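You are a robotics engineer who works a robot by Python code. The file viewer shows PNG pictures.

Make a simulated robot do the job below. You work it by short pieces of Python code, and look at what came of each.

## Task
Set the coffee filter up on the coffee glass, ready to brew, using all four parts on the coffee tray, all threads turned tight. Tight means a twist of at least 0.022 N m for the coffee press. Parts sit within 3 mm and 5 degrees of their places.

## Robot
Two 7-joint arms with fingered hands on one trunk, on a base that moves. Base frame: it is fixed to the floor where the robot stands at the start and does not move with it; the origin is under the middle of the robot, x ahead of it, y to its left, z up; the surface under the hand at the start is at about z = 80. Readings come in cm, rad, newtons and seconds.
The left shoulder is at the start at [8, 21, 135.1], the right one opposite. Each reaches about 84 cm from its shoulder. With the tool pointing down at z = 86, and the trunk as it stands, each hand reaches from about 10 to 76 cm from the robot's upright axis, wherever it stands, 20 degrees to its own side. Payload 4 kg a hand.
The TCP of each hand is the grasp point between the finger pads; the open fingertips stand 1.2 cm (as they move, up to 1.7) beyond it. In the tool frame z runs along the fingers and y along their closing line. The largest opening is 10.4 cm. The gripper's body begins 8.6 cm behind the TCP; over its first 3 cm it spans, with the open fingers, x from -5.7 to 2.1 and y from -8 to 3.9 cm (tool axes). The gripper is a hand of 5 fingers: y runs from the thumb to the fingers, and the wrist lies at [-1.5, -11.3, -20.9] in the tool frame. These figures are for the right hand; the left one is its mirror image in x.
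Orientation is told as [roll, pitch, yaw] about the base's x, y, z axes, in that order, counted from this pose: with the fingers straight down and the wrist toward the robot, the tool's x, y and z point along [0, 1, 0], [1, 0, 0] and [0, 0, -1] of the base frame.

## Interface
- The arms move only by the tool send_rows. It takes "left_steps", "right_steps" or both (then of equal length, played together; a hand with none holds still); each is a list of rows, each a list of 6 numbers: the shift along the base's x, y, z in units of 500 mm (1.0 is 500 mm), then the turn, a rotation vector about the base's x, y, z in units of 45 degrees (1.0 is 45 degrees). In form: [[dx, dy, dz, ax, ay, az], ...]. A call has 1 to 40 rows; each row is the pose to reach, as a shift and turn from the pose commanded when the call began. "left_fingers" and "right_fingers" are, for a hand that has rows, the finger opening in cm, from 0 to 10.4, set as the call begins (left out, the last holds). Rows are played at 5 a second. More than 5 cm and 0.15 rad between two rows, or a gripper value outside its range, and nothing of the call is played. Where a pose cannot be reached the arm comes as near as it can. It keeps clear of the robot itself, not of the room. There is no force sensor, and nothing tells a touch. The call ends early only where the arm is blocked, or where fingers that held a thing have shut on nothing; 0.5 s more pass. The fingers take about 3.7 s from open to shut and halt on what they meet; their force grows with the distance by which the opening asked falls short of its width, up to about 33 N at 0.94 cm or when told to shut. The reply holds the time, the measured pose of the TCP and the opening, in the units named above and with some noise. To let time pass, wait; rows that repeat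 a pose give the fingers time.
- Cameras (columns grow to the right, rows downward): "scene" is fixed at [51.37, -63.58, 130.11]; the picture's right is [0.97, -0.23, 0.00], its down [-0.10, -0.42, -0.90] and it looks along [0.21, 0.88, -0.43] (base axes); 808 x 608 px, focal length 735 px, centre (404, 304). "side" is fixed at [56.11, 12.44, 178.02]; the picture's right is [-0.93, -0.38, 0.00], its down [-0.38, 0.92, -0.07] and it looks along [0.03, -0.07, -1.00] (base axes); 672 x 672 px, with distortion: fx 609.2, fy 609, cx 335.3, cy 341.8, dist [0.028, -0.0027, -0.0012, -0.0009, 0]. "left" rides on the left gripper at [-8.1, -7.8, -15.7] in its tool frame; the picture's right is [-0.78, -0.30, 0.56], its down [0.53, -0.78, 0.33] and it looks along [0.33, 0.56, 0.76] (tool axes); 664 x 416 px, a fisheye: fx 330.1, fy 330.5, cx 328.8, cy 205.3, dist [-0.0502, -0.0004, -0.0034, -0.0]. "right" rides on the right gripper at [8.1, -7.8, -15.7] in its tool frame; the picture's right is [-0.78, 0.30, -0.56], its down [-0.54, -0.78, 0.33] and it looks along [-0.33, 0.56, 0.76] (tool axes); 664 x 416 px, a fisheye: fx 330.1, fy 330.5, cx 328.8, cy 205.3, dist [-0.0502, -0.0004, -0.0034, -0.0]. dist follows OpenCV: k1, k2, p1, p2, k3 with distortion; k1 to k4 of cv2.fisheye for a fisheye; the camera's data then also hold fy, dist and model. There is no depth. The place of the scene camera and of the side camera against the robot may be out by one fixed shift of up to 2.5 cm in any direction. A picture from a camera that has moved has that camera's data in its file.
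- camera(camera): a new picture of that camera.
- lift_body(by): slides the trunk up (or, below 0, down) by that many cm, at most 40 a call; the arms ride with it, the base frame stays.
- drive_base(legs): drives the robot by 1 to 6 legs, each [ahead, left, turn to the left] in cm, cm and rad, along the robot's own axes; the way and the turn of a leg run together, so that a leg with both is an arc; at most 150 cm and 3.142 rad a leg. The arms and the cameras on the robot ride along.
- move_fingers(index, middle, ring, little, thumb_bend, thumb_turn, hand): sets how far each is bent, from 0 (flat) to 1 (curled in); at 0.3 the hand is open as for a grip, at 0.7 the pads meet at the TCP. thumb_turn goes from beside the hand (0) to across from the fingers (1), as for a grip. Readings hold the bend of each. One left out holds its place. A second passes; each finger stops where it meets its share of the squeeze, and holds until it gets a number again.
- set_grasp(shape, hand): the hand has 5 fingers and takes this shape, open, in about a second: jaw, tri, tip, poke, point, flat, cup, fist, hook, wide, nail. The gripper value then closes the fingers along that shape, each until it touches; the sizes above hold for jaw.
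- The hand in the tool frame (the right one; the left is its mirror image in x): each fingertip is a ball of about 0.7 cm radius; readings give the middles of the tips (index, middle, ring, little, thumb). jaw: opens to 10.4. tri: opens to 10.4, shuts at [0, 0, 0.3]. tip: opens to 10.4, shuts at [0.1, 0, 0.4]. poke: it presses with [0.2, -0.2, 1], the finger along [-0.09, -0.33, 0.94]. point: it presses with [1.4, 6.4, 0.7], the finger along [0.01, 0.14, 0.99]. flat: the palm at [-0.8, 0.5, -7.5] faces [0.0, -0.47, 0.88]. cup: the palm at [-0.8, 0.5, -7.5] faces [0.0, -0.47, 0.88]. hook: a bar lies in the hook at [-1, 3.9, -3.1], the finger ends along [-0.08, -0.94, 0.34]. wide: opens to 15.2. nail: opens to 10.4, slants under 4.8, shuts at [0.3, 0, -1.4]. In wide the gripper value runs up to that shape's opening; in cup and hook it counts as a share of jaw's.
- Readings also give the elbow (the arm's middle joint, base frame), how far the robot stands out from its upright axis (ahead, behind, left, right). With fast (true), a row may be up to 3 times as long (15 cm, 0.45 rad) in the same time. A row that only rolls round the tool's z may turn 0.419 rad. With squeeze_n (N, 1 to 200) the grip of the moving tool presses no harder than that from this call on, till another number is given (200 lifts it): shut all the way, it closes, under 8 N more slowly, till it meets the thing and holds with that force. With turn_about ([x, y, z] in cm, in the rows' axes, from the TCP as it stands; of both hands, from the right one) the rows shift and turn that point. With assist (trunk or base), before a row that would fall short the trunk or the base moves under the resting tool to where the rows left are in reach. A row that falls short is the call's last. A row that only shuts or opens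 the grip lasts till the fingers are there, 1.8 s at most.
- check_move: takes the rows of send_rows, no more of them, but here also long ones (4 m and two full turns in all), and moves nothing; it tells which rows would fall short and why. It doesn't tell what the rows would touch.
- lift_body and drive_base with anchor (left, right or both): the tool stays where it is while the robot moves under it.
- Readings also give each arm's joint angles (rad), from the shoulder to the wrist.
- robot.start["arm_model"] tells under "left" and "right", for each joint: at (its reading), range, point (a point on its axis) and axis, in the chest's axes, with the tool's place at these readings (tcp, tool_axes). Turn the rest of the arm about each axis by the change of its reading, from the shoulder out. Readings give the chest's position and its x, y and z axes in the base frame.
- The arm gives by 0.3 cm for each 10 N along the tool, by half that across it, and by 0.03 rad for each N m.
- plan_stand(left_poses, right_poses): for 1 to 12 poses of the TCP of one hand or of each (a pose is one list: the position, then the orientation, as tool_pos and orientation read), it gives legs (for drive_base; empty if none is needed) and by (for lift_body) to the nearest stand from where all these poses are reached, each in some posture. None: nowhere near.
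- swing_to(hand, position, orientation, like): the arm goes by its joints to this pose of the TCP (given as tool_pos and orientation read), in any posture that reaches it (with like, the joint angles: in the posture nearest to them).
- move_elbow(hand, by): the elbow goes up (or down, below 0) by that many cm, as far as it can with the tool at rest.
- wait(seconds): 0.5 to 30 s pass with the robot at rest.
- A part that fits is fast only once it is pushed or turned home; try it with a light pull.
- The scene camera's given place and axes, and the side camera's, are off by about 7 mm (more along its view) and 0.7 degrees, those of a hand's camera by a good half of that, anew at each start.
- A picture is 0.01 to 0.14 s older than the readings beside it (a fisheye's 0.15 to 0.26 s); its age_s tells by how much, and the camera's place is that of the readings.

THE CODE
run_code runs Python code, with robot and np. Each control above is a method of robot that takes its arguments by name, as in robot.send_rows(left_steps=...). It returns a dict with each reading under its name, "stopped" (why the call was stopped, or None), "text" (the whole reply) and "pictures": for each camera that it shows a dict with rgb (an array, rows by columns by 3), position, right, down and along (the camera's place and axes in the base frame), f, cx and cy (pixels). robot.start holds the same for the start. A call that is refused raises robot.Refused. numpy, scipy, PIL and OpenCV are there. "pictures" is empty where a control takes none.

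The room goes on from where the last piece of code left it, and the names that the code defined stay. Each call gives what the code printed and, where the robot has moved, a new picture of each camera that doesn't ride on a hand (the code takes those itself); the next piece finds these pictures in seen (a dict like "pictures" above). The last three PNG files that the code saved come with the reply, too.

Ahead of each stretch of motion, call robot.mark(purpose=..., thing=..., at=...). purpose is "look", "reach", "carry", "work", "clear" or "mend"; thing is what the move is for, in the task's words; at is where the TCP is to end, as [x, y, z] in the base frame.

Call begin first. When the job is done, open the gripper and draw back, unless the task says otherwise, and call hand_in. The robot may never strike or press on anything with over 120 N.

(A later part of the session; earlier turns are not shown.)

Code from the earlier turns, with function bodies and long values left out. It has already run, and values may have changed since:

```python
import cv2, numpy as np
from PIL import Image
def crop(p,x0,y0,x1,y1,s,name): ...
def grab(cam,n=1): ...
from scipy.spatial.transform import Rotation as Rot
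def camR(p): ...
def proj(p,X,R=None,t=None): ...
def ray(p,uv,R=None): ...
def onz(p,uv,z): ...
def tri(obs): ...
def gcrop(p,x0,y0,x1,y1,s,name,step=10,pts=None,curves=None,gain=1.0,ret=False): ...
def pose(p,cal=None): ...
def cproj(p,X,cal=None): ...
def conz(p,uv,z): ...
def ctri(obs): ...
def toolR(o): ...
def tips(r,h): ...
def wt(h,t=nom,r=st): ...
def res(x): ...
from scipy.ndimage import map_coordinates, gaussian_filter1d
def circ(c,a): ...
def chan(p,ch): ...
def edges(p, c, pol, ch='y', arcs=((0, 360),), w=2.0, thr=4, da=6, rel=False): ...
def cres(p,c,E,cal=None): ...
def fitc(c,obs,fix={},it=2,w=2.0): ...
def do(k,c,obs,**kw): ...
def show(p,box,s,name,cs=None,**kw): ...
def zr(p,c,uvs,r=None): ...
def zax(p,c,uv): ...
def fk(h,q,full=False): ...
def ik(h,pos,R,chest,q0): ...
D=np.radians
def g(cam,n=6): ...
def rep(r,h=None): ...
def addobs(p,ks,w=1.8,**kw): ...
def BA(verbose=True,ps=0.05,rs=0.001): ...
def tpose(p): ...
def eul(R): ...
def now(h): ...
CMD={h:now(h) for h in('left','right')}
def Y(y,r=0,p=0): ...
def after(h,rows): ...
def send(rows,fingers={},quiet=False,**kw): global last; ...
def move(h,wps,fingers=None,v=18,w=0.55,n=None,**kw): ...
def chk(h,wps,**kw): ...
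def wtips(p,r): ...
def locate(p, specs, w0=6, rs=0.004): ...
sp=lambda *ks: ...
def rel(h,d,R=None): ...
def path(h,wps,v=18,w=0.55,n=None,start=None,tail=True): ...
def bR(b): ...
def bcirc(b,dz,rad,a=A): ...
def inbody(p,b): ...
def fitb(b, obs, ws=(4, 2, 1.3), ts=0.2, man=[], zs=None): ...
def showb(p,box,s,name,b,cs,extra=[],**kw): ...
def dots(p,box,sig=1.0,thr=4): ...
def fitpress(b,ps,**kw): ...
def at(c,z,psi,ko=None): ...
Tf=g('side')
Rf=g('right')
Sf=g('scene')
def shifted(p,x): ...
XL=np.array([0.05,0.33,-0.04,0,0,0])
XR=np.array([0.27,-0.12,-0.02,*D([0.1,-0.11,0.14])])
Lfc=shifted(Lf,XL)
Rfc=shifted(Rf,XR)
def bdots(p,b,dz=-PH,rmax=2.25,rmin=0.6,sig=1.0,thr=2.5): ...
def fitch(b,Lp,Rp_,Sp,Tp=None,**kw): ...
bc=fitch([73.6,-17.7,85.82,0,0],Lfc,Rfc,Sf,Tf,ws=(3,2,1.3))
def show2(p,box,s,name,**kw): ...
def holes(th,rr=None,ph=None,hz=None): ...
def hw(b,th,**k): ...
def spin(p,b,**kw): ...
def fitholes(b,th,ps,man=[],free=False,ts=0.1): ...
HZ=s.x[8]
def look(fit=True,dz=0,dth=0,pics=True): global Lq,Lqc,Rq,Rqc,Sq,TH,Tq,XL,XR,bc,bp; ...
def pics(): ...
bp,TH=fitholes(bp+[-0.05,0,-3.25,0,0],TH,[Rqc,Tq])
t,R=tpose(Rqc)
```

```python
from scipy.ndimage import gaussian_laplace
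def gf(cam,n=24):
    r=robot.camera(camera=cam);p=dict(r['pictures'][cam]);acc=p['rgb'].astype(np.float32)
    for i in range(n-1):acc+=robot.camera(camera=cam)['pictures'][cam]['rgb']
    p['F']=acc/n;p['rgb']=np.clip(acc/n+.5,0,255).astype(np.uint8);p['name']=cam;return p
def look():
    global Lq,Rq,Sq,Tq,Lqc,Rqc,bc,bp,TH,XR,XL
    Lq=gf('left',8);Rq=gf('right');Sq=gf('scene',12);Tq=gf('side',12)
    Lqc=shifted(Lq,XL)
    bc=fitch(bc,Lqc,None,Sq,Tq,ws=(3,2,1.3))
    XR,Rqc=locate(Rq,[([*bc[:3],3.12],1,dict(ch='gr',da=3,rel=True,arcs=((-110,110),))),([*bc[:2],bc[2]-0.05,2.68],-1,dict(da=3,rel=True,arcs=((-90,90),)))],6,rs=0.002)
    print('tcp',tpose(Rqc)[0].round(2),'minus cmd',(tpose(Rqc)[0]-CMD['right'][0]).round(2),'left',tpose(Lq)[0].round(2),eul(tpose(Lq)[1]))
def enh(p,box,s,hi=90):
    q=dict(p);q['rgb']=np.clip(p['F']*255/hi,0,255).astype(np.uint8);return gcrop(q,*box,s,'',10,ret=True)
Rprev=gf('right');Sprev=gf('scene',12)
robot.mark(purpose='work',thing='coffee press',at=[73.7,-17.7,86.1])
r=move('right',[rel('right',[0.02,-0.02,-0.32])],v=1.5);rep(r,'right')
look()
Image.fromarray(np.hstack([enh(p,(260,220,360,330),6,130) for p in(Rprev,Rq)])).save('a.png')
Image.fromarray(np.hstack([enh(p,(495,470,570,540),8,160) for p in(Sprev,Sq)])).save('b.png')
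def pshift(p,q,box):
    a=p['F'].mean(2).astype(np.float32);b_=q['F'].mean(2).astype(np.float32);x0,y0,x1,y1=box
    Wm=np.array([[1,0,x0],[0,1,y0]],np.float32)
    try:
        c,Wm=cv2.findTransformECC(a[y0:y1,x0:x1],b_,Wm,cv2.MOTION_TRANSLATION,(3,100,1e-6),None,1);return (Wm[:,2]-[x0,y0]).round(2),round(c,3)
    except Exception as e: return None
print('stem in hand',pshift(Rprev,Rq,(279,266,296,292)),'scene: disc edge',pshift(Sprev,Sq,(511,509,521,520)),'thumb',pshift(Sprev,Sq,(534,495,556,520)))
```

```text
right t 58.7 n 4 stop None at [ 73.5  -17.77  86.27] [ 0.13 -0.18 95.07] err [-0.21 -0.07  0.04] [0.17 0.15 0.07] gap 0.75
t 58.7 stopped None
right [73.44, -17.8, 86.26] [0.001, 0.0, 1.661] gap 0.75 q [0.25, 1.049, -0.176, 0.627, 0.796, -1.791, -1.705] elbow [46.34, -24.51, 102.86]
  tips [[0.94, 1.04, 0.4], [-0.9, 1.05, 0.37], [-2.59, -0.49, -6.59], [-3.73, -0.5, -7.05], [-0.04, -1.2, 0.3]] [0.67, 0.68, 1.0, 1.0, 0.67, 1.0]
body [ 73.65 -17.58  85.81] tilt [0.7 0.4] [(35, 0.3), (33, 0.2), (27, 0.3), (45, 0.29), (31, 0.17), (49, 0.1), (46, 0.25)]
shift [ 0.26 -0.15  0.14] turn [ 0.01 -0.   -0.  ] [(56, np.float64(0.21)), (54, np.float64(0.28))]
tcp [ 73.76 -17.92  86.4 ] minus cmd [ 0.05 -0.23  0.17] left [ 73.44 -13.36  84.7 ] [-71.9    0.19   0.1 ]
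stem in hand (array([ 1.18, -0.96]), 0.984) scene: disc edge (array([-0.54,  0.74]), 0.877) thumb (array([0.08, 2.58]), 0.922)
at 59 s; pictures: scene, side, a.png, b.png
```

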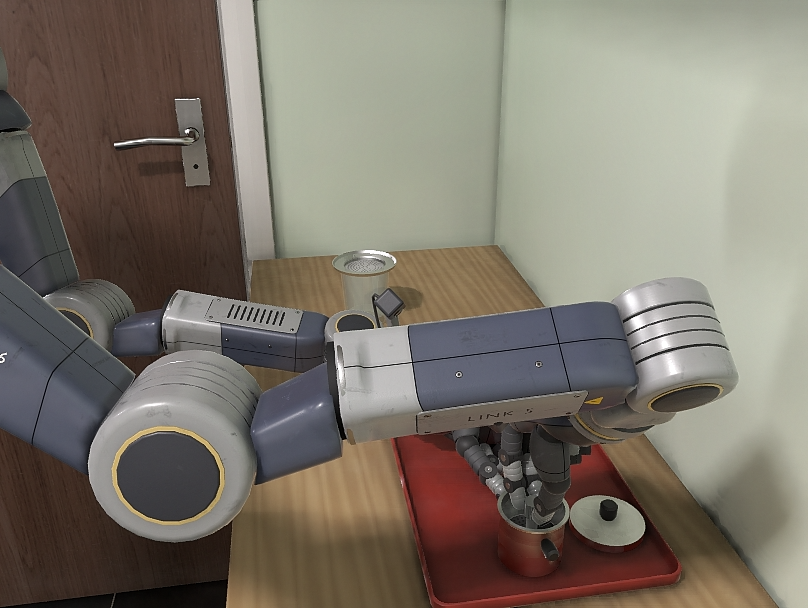

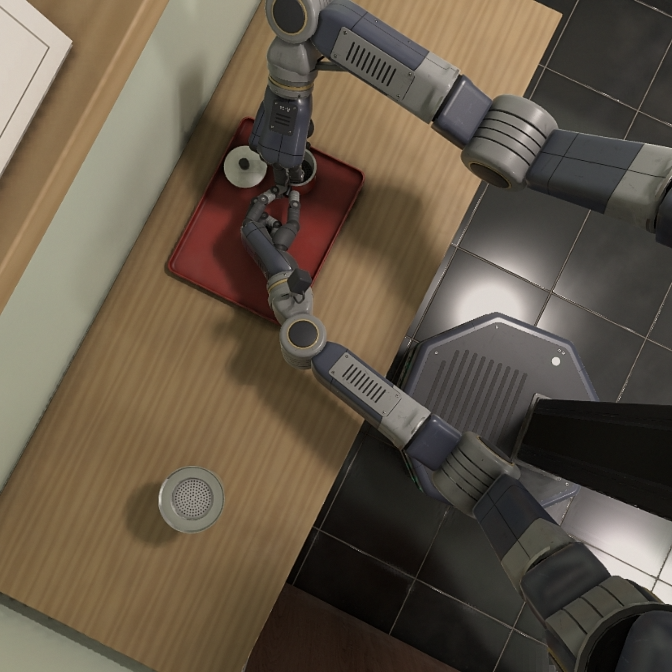

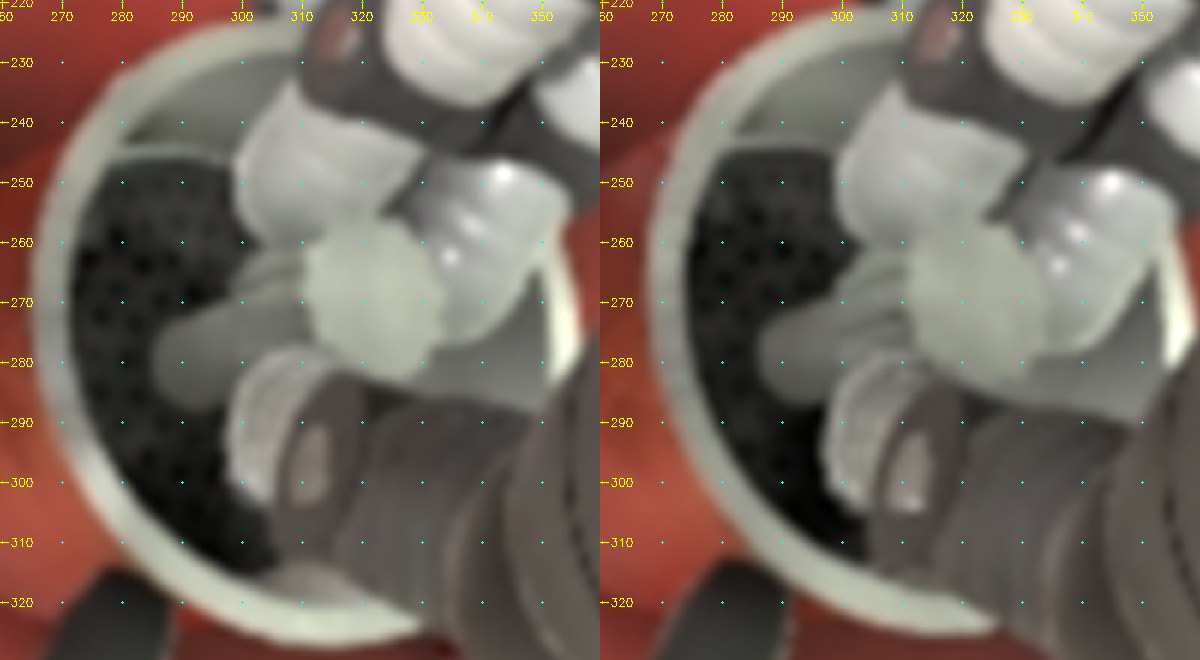

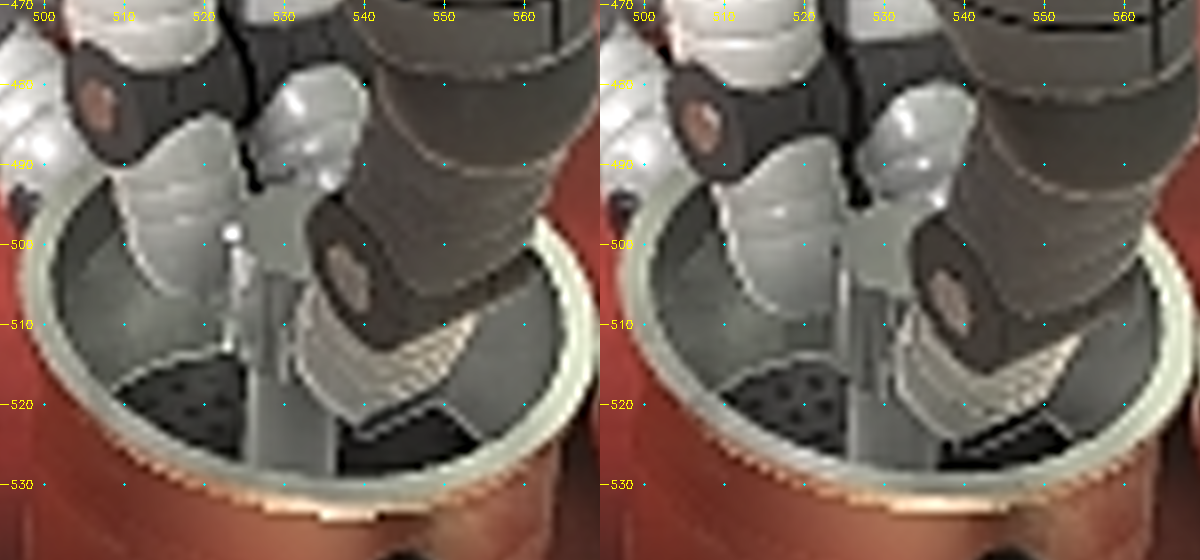

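```python
KO=np.array([0.12,0.35,0])
OFFT={95:np.array([0.06,-0.22,0.02]),25:np.array([0,-0.02,-0.08]),-80:np.array([0,-0.02,-0.08])}
def OFF(psi):
    k=sorted(OFFT);return np.array([np.interp(psi,k,[OFFT[a][i] for a in k]) for i in range(3)])
def cmdat(c,z,psi):
    R=Y(psi);return np.array([c[0],c[1],z])-R@KO-OFF(psi),R
def arc(psi0,psi1,c,z1,step=8.0,zmid=None,blend=0.3):
    p0,R0_=CMD['right'];z0=p0[2]+OFF(psi0)[2];e0=p0-cmdat(c,z0,psi0)[0]
    m=int(np.ceil(abs(psi1-psi0)/step+2.1));w=np.ones(m);w[0]=0.5;w[-2]=0.4;w[-1]=0.01;s=np.cumsum(w)/w.sum();rows=[]
    for u in s:
        z=z0+(z1-z0)*u+(zmid(u) if zmid else 0)
        p,R=cmdat(c,z,psi0+(psi1-psi0)*u);p=p+e0*max(0,1-u/blend)
        rows.append([*((p-p0)/50),*(Rot.from_matrix(R@R0_.T).as_rotvec()/(np.pi/4))])
    return rows
def spin2(p,b,mask,sig,rng=np.arange(0,360,1.0),sh=1.5):
    Lp=gaussian_laplace(np.log(p['F'].mean(2)+8),sig);Lp=np.clip(Lp,-.06,.06);res_=[]
    shs=np.array([(a,c) for a in np.arange(-sh,sh+.01,.5) for c in np.arange(-sh,sh+.01,.5)])
    for th in rng:
        u=cproj(p,hw(b,th));k=mask[np.round(u[:,1]).astype(int),np.round(u[:,0]).astype(int)];u=u[k]
        if len(u)<3: res_.append((0,th,0,0,0));continue
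        q=u[None]+shs[:,None];v=map_coordinates(Lp,[q[...,1],q[...,0]],order=1).mean(1)*100;i=v.argmax();res_.append((v[i],th,*shs[i],len(u)))
    res_=np.array(res_);out=[]
    for i in np.argsort(-res_[:,0]):
        if all(abs((res_[i,1]-o[1]+180)%360-180)>6 for o in out):out.append(res_[i])
        if len(out)==4:break
    return np.array(out).round(2)
def dmask(p,thr):
    from scipy.ndimage import binary_erosion,gaussian_filter
    m=np.zeros(p['F'].shape[:2],np.uint8);cv2.fillPoly(m,[np.round(cproj(p,bcirc(bc,0,2.6))).astype(np.int32)],1)
    return binary_erosion((gaussian_filter(p['F'].mean(2),1)<thr)&(m>0),iterations=2)
bp=np.array([73.6,-17.55,86.55,D(-1),0])
print(spin2(Rqc,bp,dmask(Rqc,38),1.4))
Rprev,Sprev=Rq,Sq
CZ=86.25;cen=np.array([73.63,-17.58])
print(cmdat(cen,CZ,95)[0],CMD['right'][0])
robot.mark(purpose='work',thing='coffee press',at=list(cmdat(cen,86.2,30)[0]))
r=send({'right':arc(95,30,cen,86.21)});rep(r,'right')
look()
def cmp():
    Image.fromarray(np.hstack([enh(p,(260,215,360,330),6,130) for p in(Rprev,Rq)])).save('a.png')
    Image.fromarray(np.hstack([enh(p,(490,470,575,580),7,180) for p in(Sprev,Sq)])).save('b.png')
    show2(Lqc,(300,180,470,330),6,'c.png')
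cmp();print(spin2(Rqc,bp*[1,1,1,0,0],dmask(Rqc,38),1.4))
```

```text
[[  4.96 133.     1.     0.    22.  ]
 [  4.93  74.     1.     0.    22.  ]
 [  4.9   15.     0.5    0.    24.  ]
 [  4.77 191.     1.     0.    22.  ]]
[ 73.72004787 -17.69820946  86.23      ] [ 73.70649125 -17.6957871   86.23      ]
right t 61.1 n 11 stop None at [ 73.18 -17.82  86.31] [ 0.16  0.03 29.92] err [-0.2   0.01  0.03] [ 0.12  0.1  -0.08] gap 0.75
t 61.1 stopped None
right [73.12, -17.92, 86.17] [0.002, 0.002, 0.523] gap 0.75 q [0.197, 0.607, -0.063, 1.381, 0.419, -1.456, -0.597] elbow [37.65, -21.43, 93.54]
  tips [[0.96, 1.11, 0.39], [-0.9, 1.05, 0.37], [-2.59, -0.49, -6.59], [-3.73, -0.5, -7.05], [-0.04, -1.2, 0.3]] [0.67, 0.68, 1.0, 1.0, 0.67, 1.0]
body [ 73.44 -17.67  85.83] tilt [ 0.9 -0.2] [(36, 0.28), (40, 0.27), (31, 0.29), (45, 0.29), (32, 0.11), (41, 0.19), (41, 0.11)]
shift [-0.05 -0.07  0.09] turn [-0.   -0.01 -0.  ] [(48, np.float64(0.31)), (54, np.float64(0.38))]
tcp [ 73.13 -17.89  86.41] minus cmd [-0.25 -0.06  0.13] left [ 73.41 -13.42  84.73] [-71.94   0.18   0.04]
[[  3.24 100.     0.5    1.5   27.  ]
 [  3.21 158.     0.     1.5   27.  ]
 [  3.18 315.    -0.5    1.5   23.  ]
 [  3.16 300.     0.     1.5   24.  ]]
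at 61 s; pictures: scene, side, a.png, b.png, c.png
```

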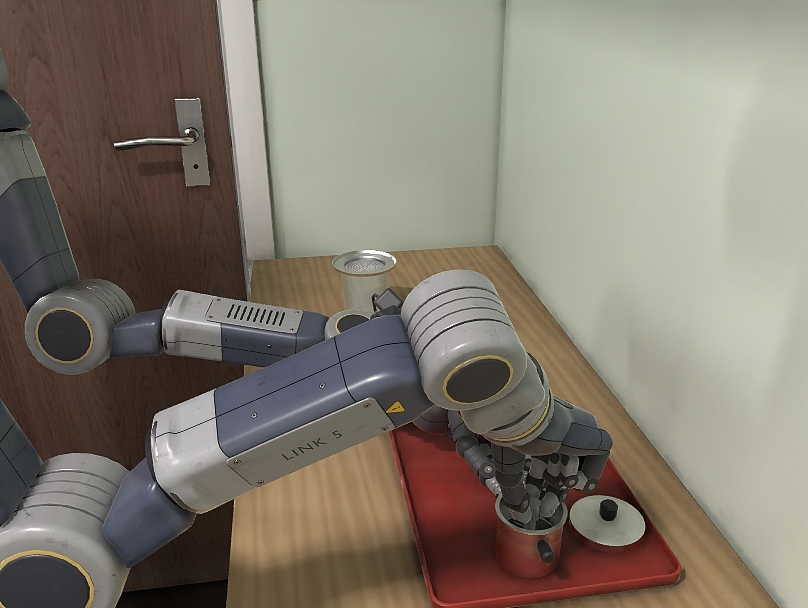

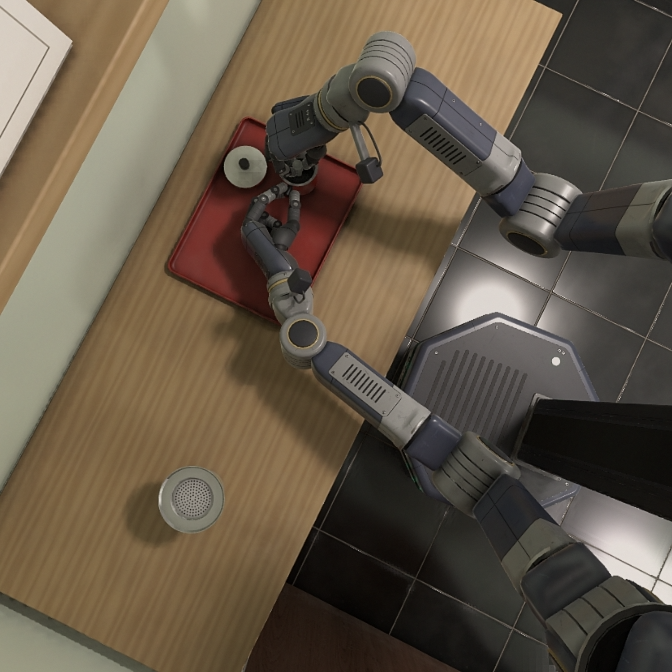

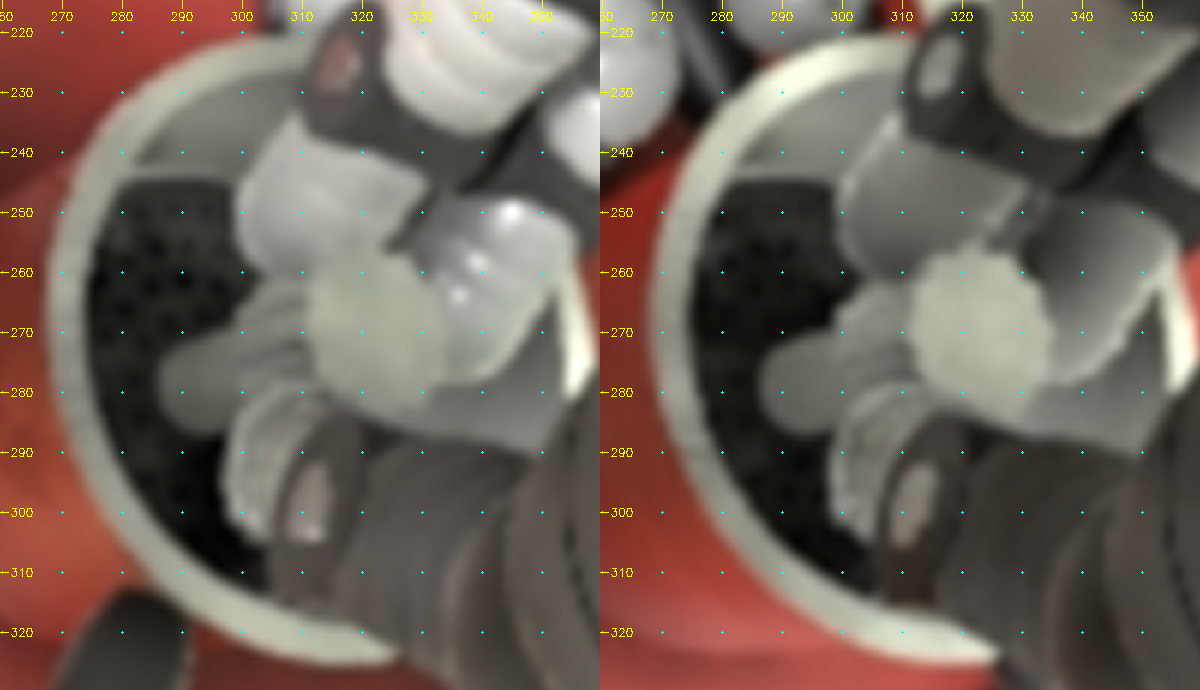

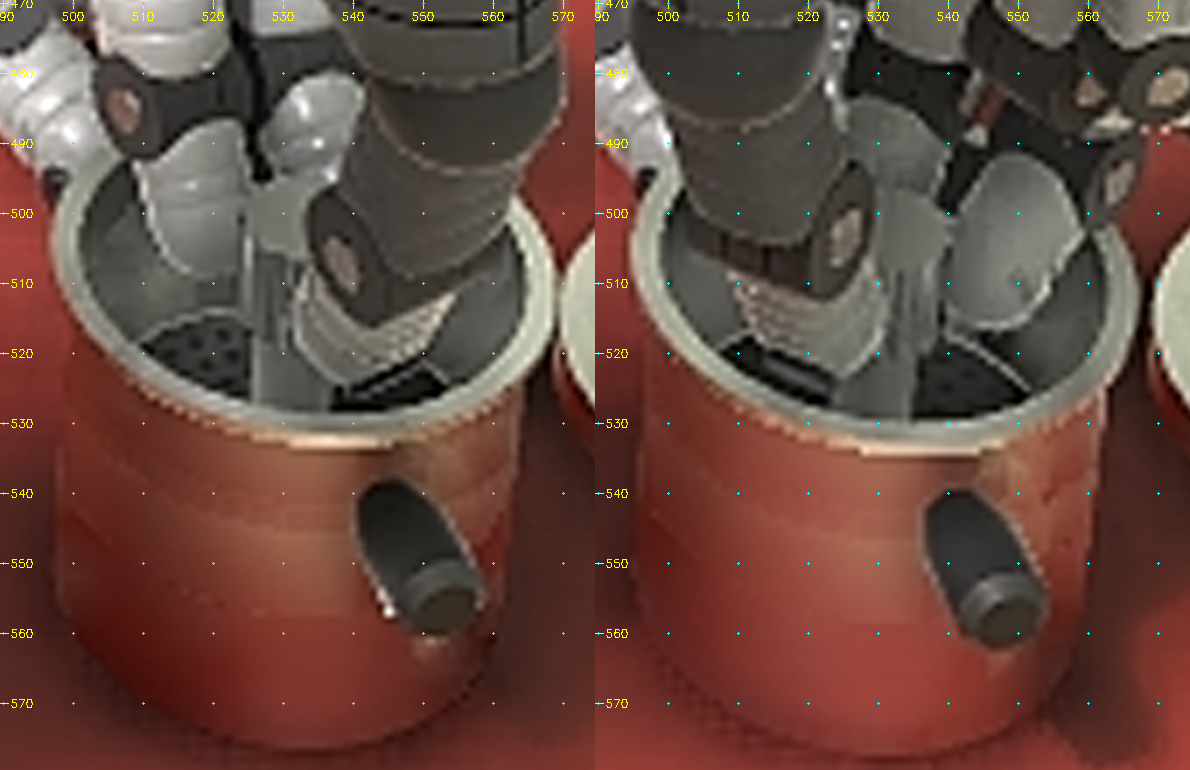

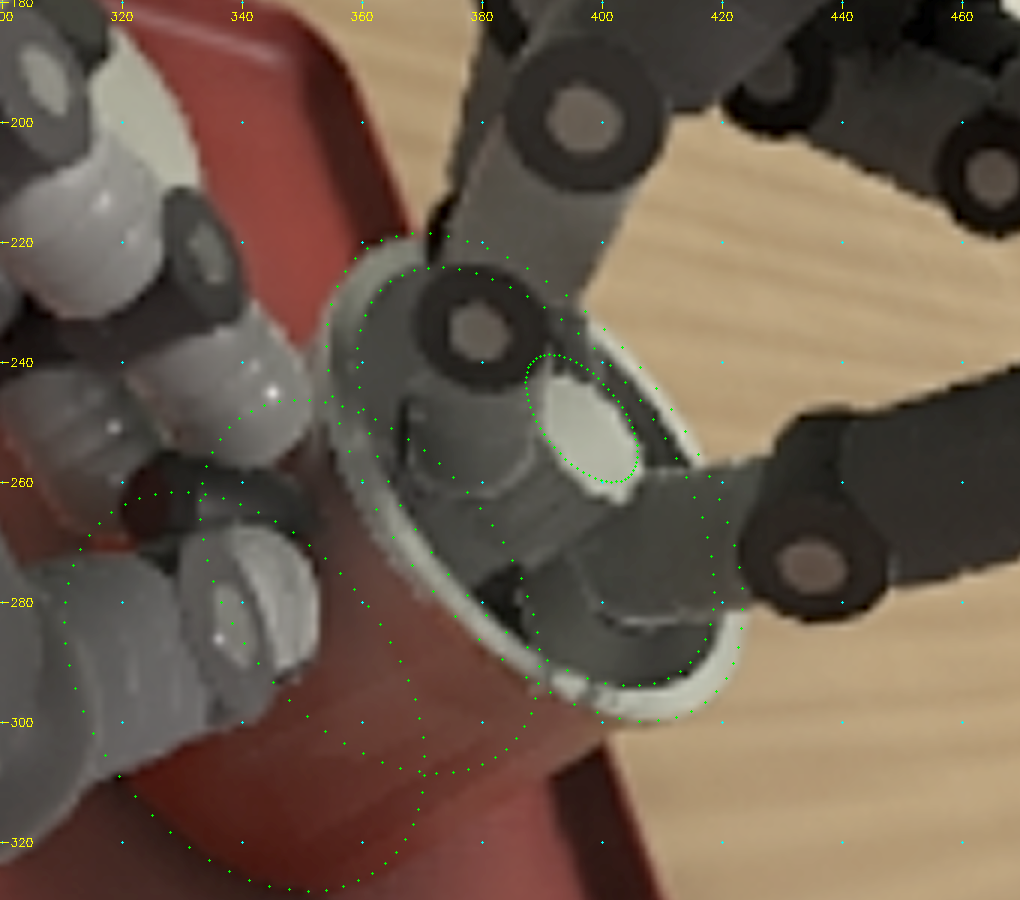

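```python
def ktop(z0=None):
    global bp
    c=[*bcirc(bc,0.5,0)[0][:2],bp[2] if z0 is None else z0,0.8]
    o=[]
    for p,kw in((Lqc,dict(da=10,thr=12)),(Rqc,dict(da=10,thr=4))):
        c1,Es,m=fitc(c,[(p,1,kw)],fix={0:c[0],1:c[1],3:0.8},w=2.5,it=3) if len(edges(p,c,1,w=2.5,**kw))>5 else (np.full(4,np.nan),[(0,[])],0)
        o.append((p['name'],round(float(c1[2]-bc[2]),2),len(Es[0][1]),float(m)))
    c2,Es,m=fitc(c,[(Lqc,1,dict(da=10,thr=12)),(Rqc,1,dict(da=10,thr=4))],fix={3:0.8},w=2.5,it=3)
    t,R=tpose(Rqc);print('knob over rim',o,'free',c2[:3].round(2),'in tool',(R.T@(c2[:3]-t)).round(2))
    bp=np.array([*c[:2],bc[2]+np.nanmean([a[1] for a in o]),*bc[3:]])
ktop();print(spin2(Rqc,bp,dmask(Rqc,38),1.4,sh=2.5))
Rprev,Sprev=Rq,Sq
OFFT={95:np.array([0.06,-0.22,0.02]),30:np.array([-0.25,-0.06,0.0]),-20:np.array([-0.25,0.08,0]),-80:np.array([-0.25,0.08,0])}
cen=np.array([73.52,-17.65])
r=send({'right':arc(30,-20,cen,86.2)});rep(r,'right')
look();ktop();cmp();print(spin2(Rqc,bp,dmask(Rqc,38),1.4,sh=2.5))
```

```text
knob over rim [('left', 0.62, 32, 0.3), ('right', 0.61, 33, 0.31)] free [ 73.42 -17.68  86.45] in tool [ 0.04  0.36 -0.05]
[[  4.55  69.     1.     1.    23.  ]
 [  4.51 314.     1.     0.5   24.  ]
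 [  4.5   11.     1.     1.    22.  ]
 [  4.48   1.     2.5    1.    22.  ]]
right t 63.0 n 9 stop None at [ 73.21 -17.63  86.29] [  0.03  -0.02 -19.81] err [-0.19  0.09  0.09] [ 0.02 -0.03  0.19] gap 0.75
t 63.0 stopped None
right [73.22, -17.78, 86.27] [-0.002, -0.003, -0.348] gap 0.75 q [-0.028, 0.532, -0.068, 1.494, -0.229, -1.428, 0.403] elbow [35.99, -17.88, 92.21]
  tips [[0.96, 1.11, 0.39], [-0.9, 1.05, 0.37], [-2.59, -0.49, -6.59], [-3.73, -0.5, -7.05], [-0.04, -1.2, 0.3]] [0.67, 0.68, 1.0, 1.0, 0.67, 1.0]
body [ 73.55 -17.62  85.84] tilt [ 0.7 -0.2] [(35, 0.29), (38, 0.35), (23, 0.21), (37, 0.2), (34, 0.1), (46, 0.3), (49, 0.3)]
shift [-0.01  0.11  0.1 ] turn [-0.01 -0.01  0.  ] [(59, np.float64(0.28)), (54, np.float64(0.3))]
tcp [ 73.2  -17.53  86.39] minus cmd [-0.2   0.19  0.19] left [ 73.43 -13.38  84.72] [-71.93   0.19   0.09]
knob over rim [('left', 0.6, 26, 0.25), ('right', 0.61, 34, 0.21)] free [ 73.56 -17.64  86.43] in tool [ 0.01  0.38 -0.04]
[[  4.24  22.     1.5    0.    15.  ]
 [  4.19 324.     2.     0.    15.  ]
 [  4.13 180.     1.5   -0.5   17.  ]
 [  4.13 238.     1.5   -0.5   18.  ]]
at 63 s; pictures: scene, side, a.png, b.png, c.png
```

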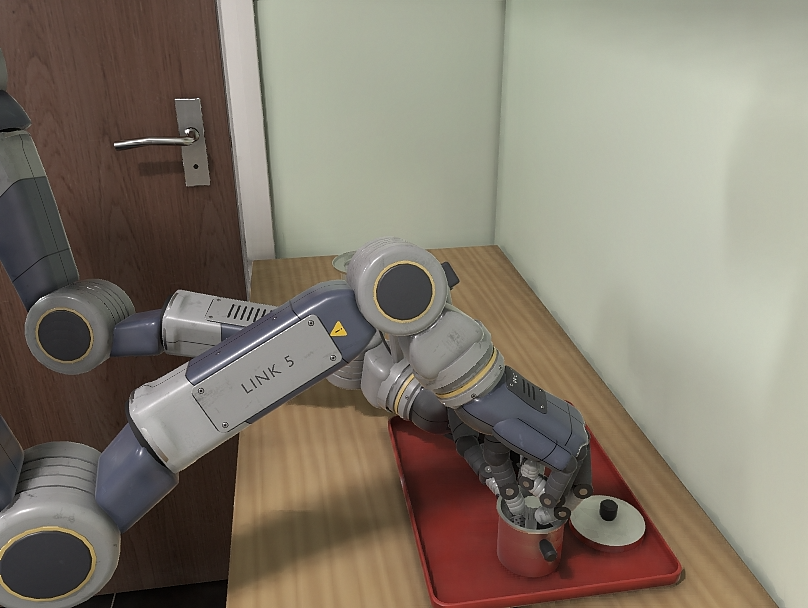

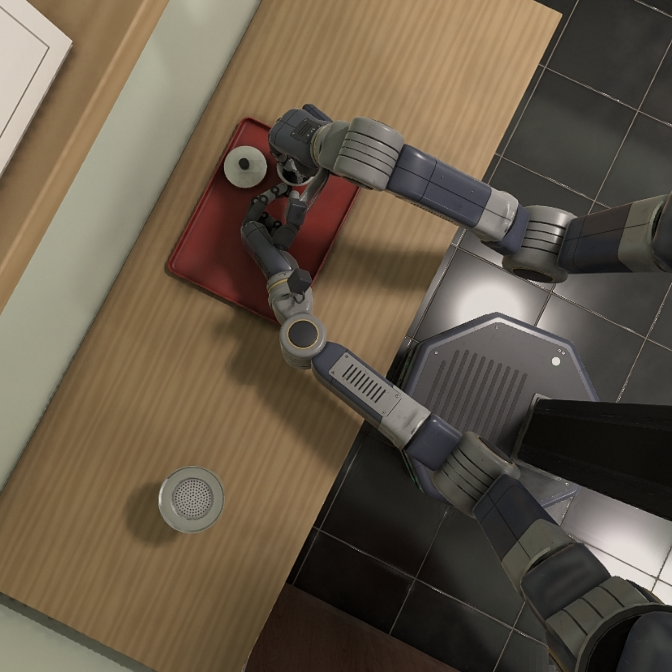

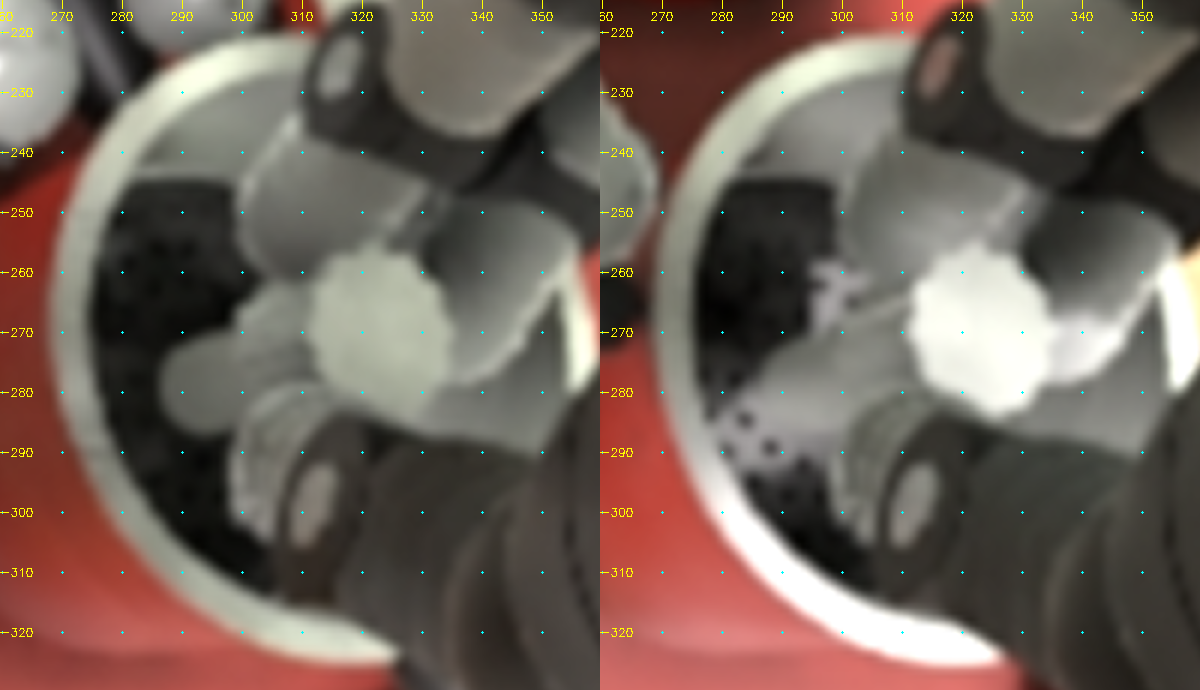

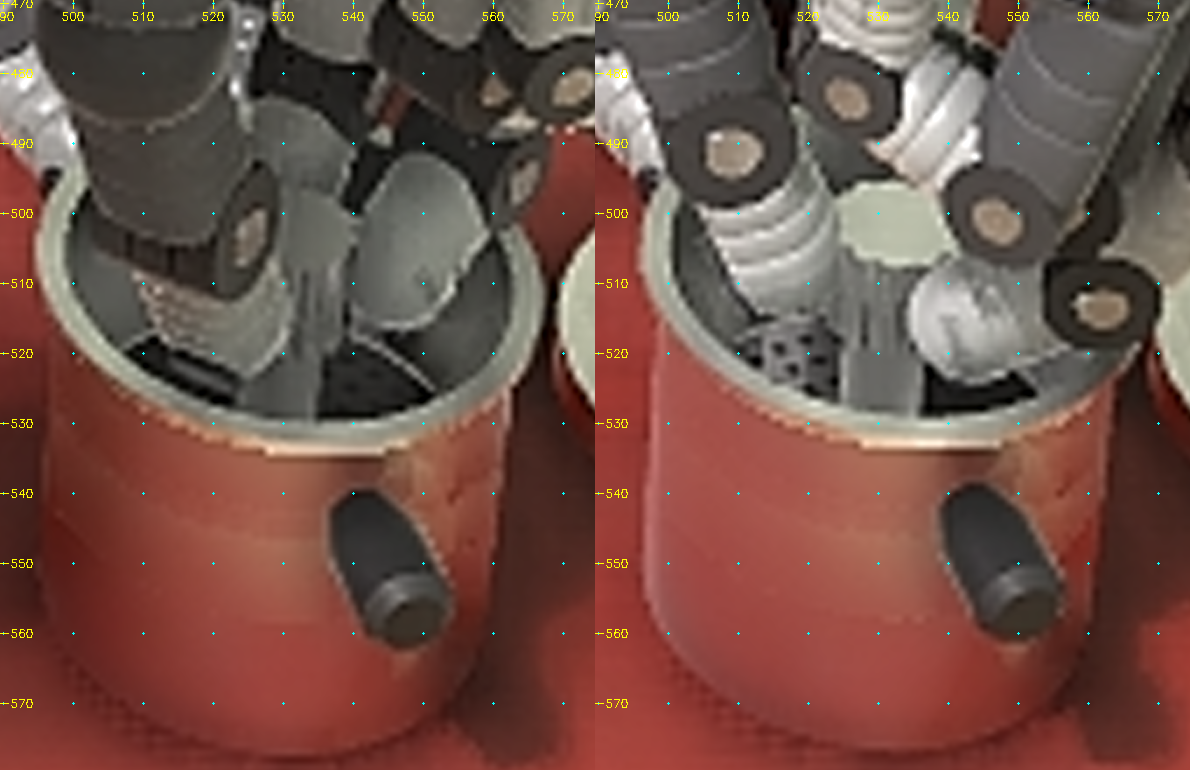

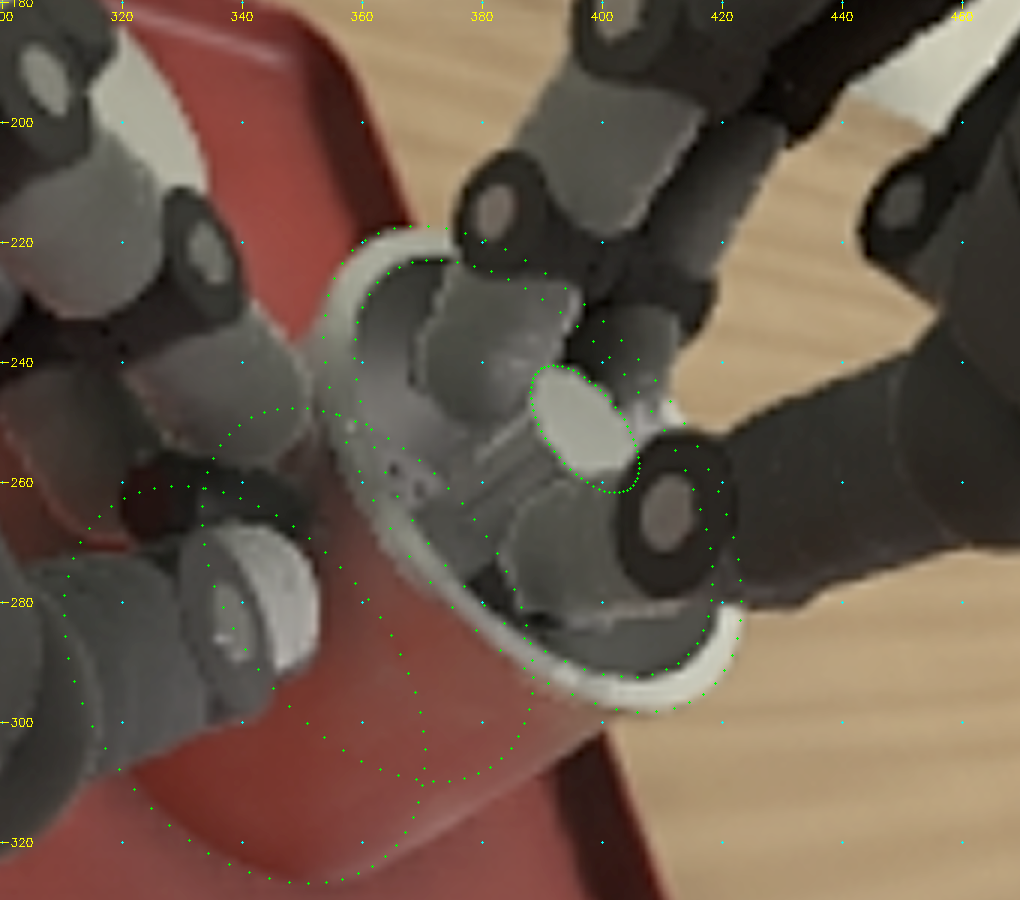

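```python
KO=np.array([0.03,0.37,0])
OFFT={95:np.array([0.06,-0.22,0.02]),62:np.array([-0.13,-0.18,0.01]),30:np.array([-0.25,-0.06,0.0]),-20:np.array([-0.2,0.19,0.03]),-70:np.array([0.0,0.34,0.03])}
cen=np.array([73.56,-17.63]);Rprev,Sprev=Rq,Sq
rows=arc(-20,-70,cen,86.19);print(robot.check_move(right_steps=rows)['text'])
robot.mark(purpose='work',thing='coffee press',at=list(cmdat(cen,86.2,-70)[0]))
r=send({'right':rows});rep(r,'right')
look();ktop();cmp();print(spin2(Rqc,bp,dmask(Rqc,38),1.4,sh=2.5))
```

```text
every row is in reach
right fingertips at the last pose, as now bent (base frame): [[74.5, -18.4, 85.7], [72.8, -18.9, 85.7], [70.7, -18.1, 92.7], [69.6, -18.5, 93.2], [72.9, -16.6, 85.8]]
right t 64.8 n 9 stop None at [ 73.42 -17.75  86.31] [ -0.01  -0.27 -69.89] err [ 0.02 -0.12  0.15] [-0.26 -0.08  0.11] gap 0.75
t 64.8 stopped None
right [73.32, -17.66, 86.25] [-0.002, -0.004, -1.221] gap 0.75 q [-0.227, 0.745, -0.017, 1.152, -0.648, -1.761, 1.285] elbow [40.47, -14.05, 95.9]
  tips [[0.96, 1.11, 0.39], [-0.9, 1.05, 0.37], [-2.59, -0.49, -6.59], [-3.73, -0.5, -7.05], [-0.04, -1.2, 0.3]] [0.67, 0.68, 1.0, 1.0, 0.67, 1.0]
body [ 73.59 -17.63  85.81] tilt [ 1.1 -0.1] [(36, 0.29), (43, 0.19), (25, 0.29), (41, 0.29), (34, 0.11), (23, 0.5), (18, 0.7)]
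shift [-0.01  0.42 -0.05] turn [-0.  0.  0.] [(58, np.float64(0.2)), (48, np.float64(0.4))]
tcp [ 73.41 -17.33  86.26] minus cmd [0.01 0.3  0.1 ] left [ 73.44 -13.37  84.71] [-71.95   0.19   0.09]
knob over rim [('left', nan, 0, 0.0), ('right', 0.54, 34, 0.3)] free [ 73.64 -17.53  86.52] in tool [ 0.15  0.27 -0.26]
[[  4.82 214.     2.    -1.5   14.  ]
 [  4.75 156.     2.    -1.5   14.  ]
 [  4.72 272.     2.    -1.5   14.  ]
 [  4.6  265.    -0.5   -0.5   12.  ]]
at 65 s; pictures: scene, side, a.png, b.png, c.png
```

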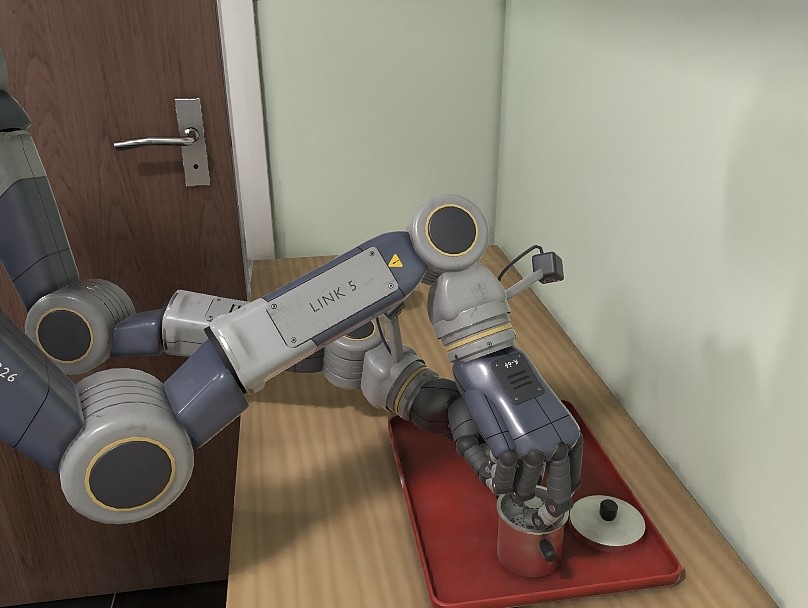

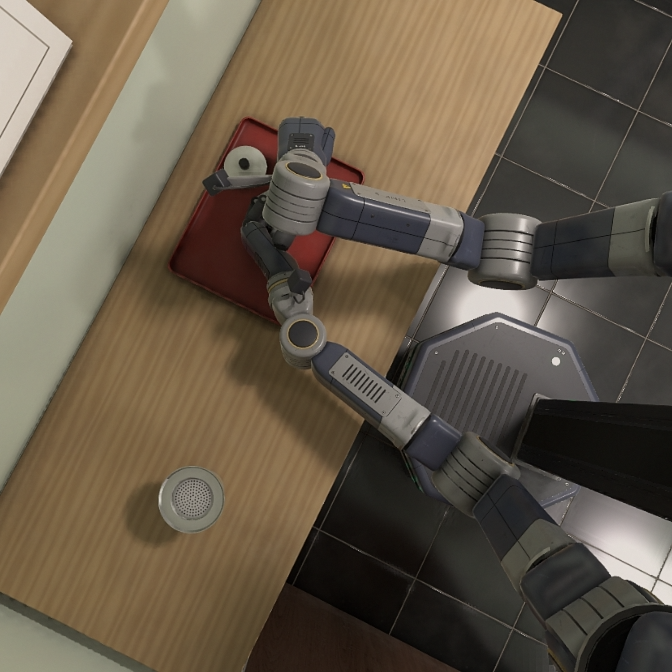

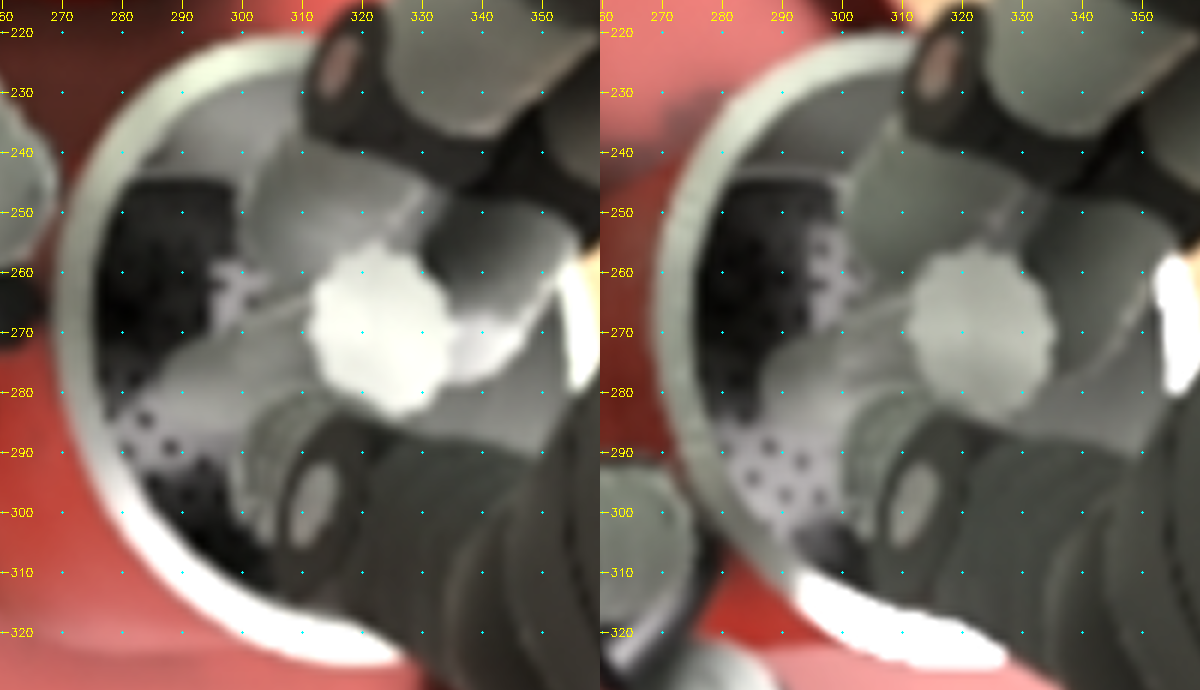

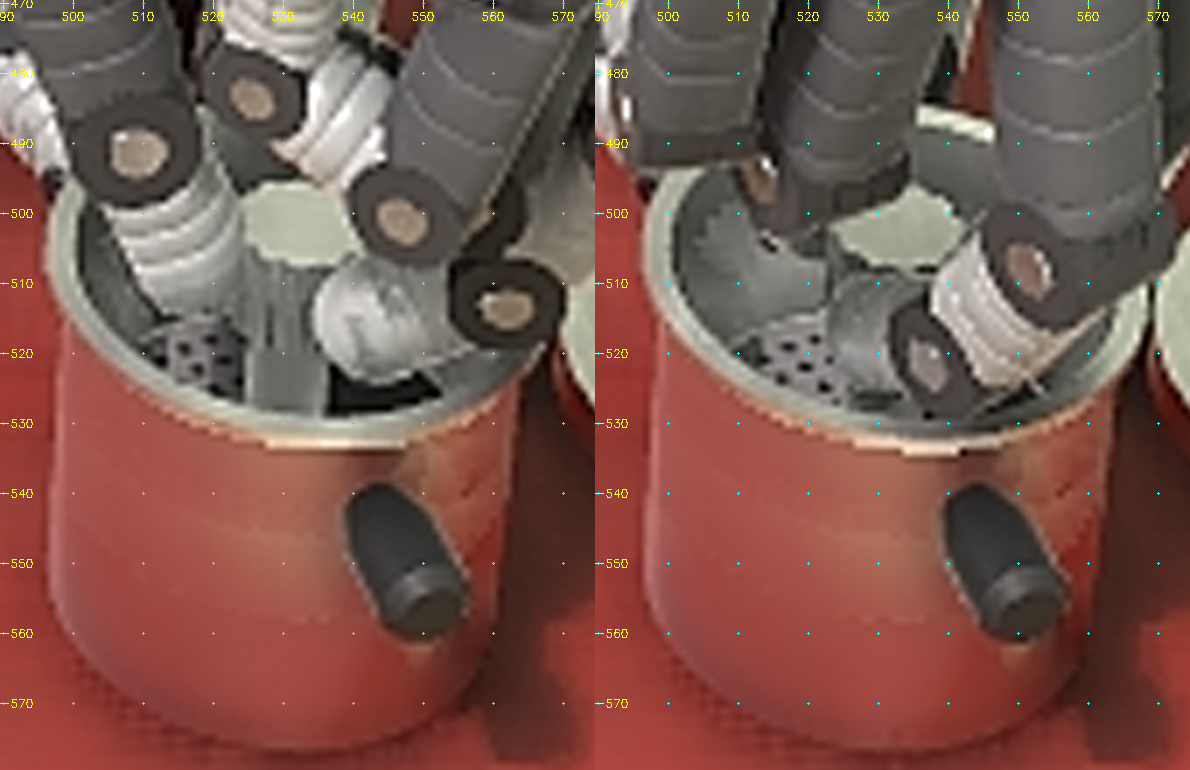

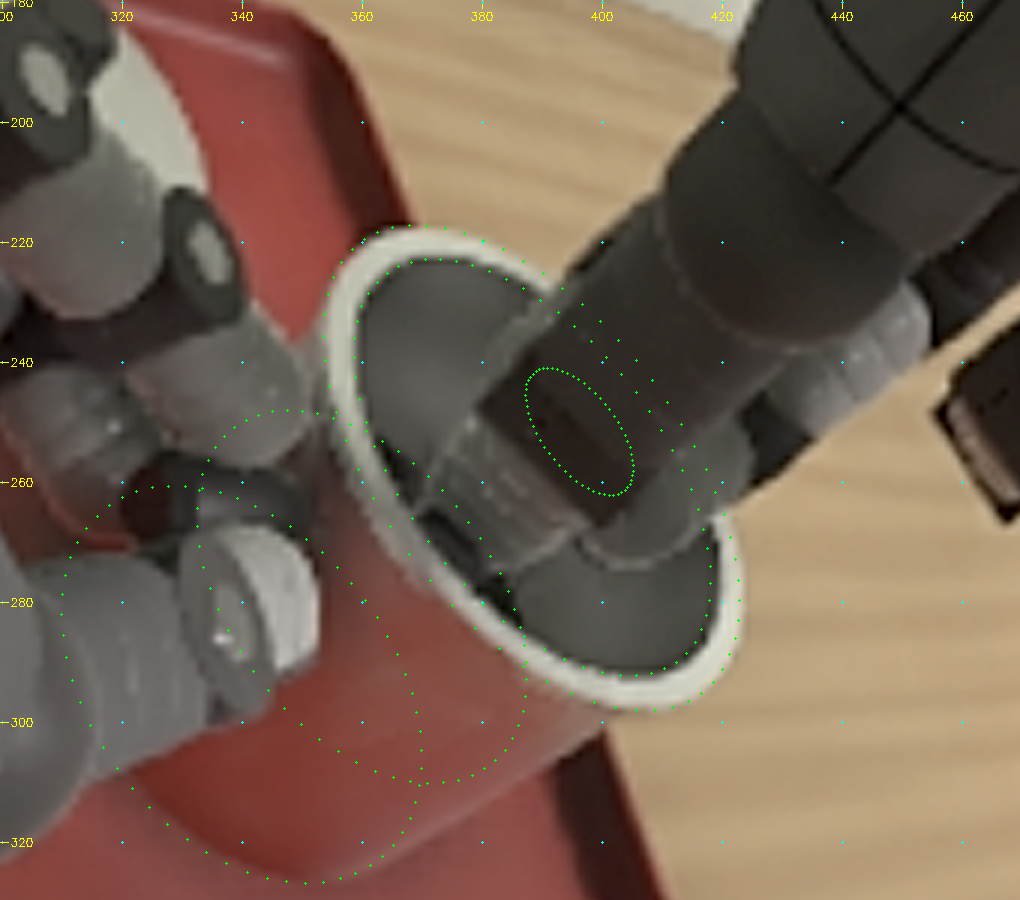

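```python
OFFT[-70]=np.array([0.01,0.30,0.03])
def rowsof(ps,h='right'):
    p0,R0_=CMD[h];return [[*((p-p0)/50),*(Rot.from_matrix(R@R0_.T).as_rotvec()/(np.pi/4))] for p,R in ps]
def back(psi0,psi1,c,z1,lift=1.2,sy=0.2,step=8.3,up0=0.1):
    z0=CMD['right'][0][2]+OFF(psi0)[2];ps=[]
    def P(z,psi,s_=sy):
        p,R=cmdat(c,z,psi);return p+R@[0,s_,0],R
    ps+=[P(z0+up0*0.5,psi0,sy*0.4),P(z0+up0,psi0,sy*0.8),P(z0+up0+0.15,psi0)]
    m=int(np.ceil(abs(psi1-psi0)/step+2.4));w=np.ones(m);w[0]=0.2;w[1]=0.6;w[-2]=0.6;w[-1]=0.2;s=np.cumsum(w)/w.sum()
    zz=np.full(m,z0+lift);zz[0]=z0+0.55*lift;zz[1]=z0+0.85*lift;zz[-2]=z1+0.9*lift;zz[-1]=z1+0.7*lift
    ps+=[P(z,psi0+(psi1-psi0)*u) for z,u in zip(zz,s)]+[P(z1+0.35*lift,psi1),P(z1+0.01,psi1),P(z1,psi1)]
    return rowsof(ps)
cen=np.array([73.58,-17.63]);Rprev,Sprev=Rq,Sq
robot.mark(purpose='reach',thing='coffee press',at=list(cmdat(cen,86.3,95)[0]))
r=send({'right':back(-70,95,cen,86.3)},{'right':1.85});rep(r,'right')
look();ktop();cmp();print(spin2(Rqc,bp,dmask(Rqc,38),1.4,sh=2.5))
t,R=tpose(Rqc);print('knob in tool',(R.T@(bp[:3]-t)).round(2))
```

```text
right t 71.9 n 29 stop None at [ 73.38 -17.59  86.38] [ 0.01 -0.31 94.93] err [-0.19 -0.01  0.1 ] [ 0.3   0.03 -0.07] gap 1.75
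t 71.9 stopped None
right [73.43, -17.65, 86.2] [-0.001, -0.003, 1.657] gap 1.75 q [0.255, 1.042, -0.188, 0.642, 0.81, -1.792, -1.695] elbow [46.08, -24.89, 102.31]
  tips [[0.82, 1.56, 0.53], [-0.83, 1.48, 0.39], [-2.51, -0.65, -5.63], [-3.82, -0.94, -6.12], [0.01, -1.7, 0.3]] [0.62, 0.64, 0.95, 0.96, 0.63, 1.0]
body [ 73.62 -17.63  85.8 ] tilt [ 0.5 -0.1] [(24, 0.18), (29, 0.34), (27, 0.48), (45, 0.21), (30, 0.26), (46, 0.19), (38, 0.21)]
shift [ 0.21 -0.23  0.18] turn [ 0.01 -0.   -0.  ] [(53, np.float64(0.31)), (36, np.float64(0.19))]
tcp [ 73.59 -17.82  86.56] minus cmd [ 0.03 -0.24  0.28] left [ 73.44 -13.5   84.58] [-71.95   0.24  -0.03]
knob over rim [('left', nan, 0, 0.0), ('right', 0.64, 35, 0.2)] free [ 73.61 -17.63  86.45] in tool [-0.03  0.18  0.11]
[[  4.13 271.     0.     0.    25.  ]
 [  4.12 216.     1.5    0.    24.  ]
 [  4.04 329.     0.     0.    25.  ]
 [  4.04  17.     1.5   -0.5   24.  ]]
knob in tool [-0.04  0.18  0.12]
at 72 s; pictures: scene, side, a.png, b.png, c.png
```

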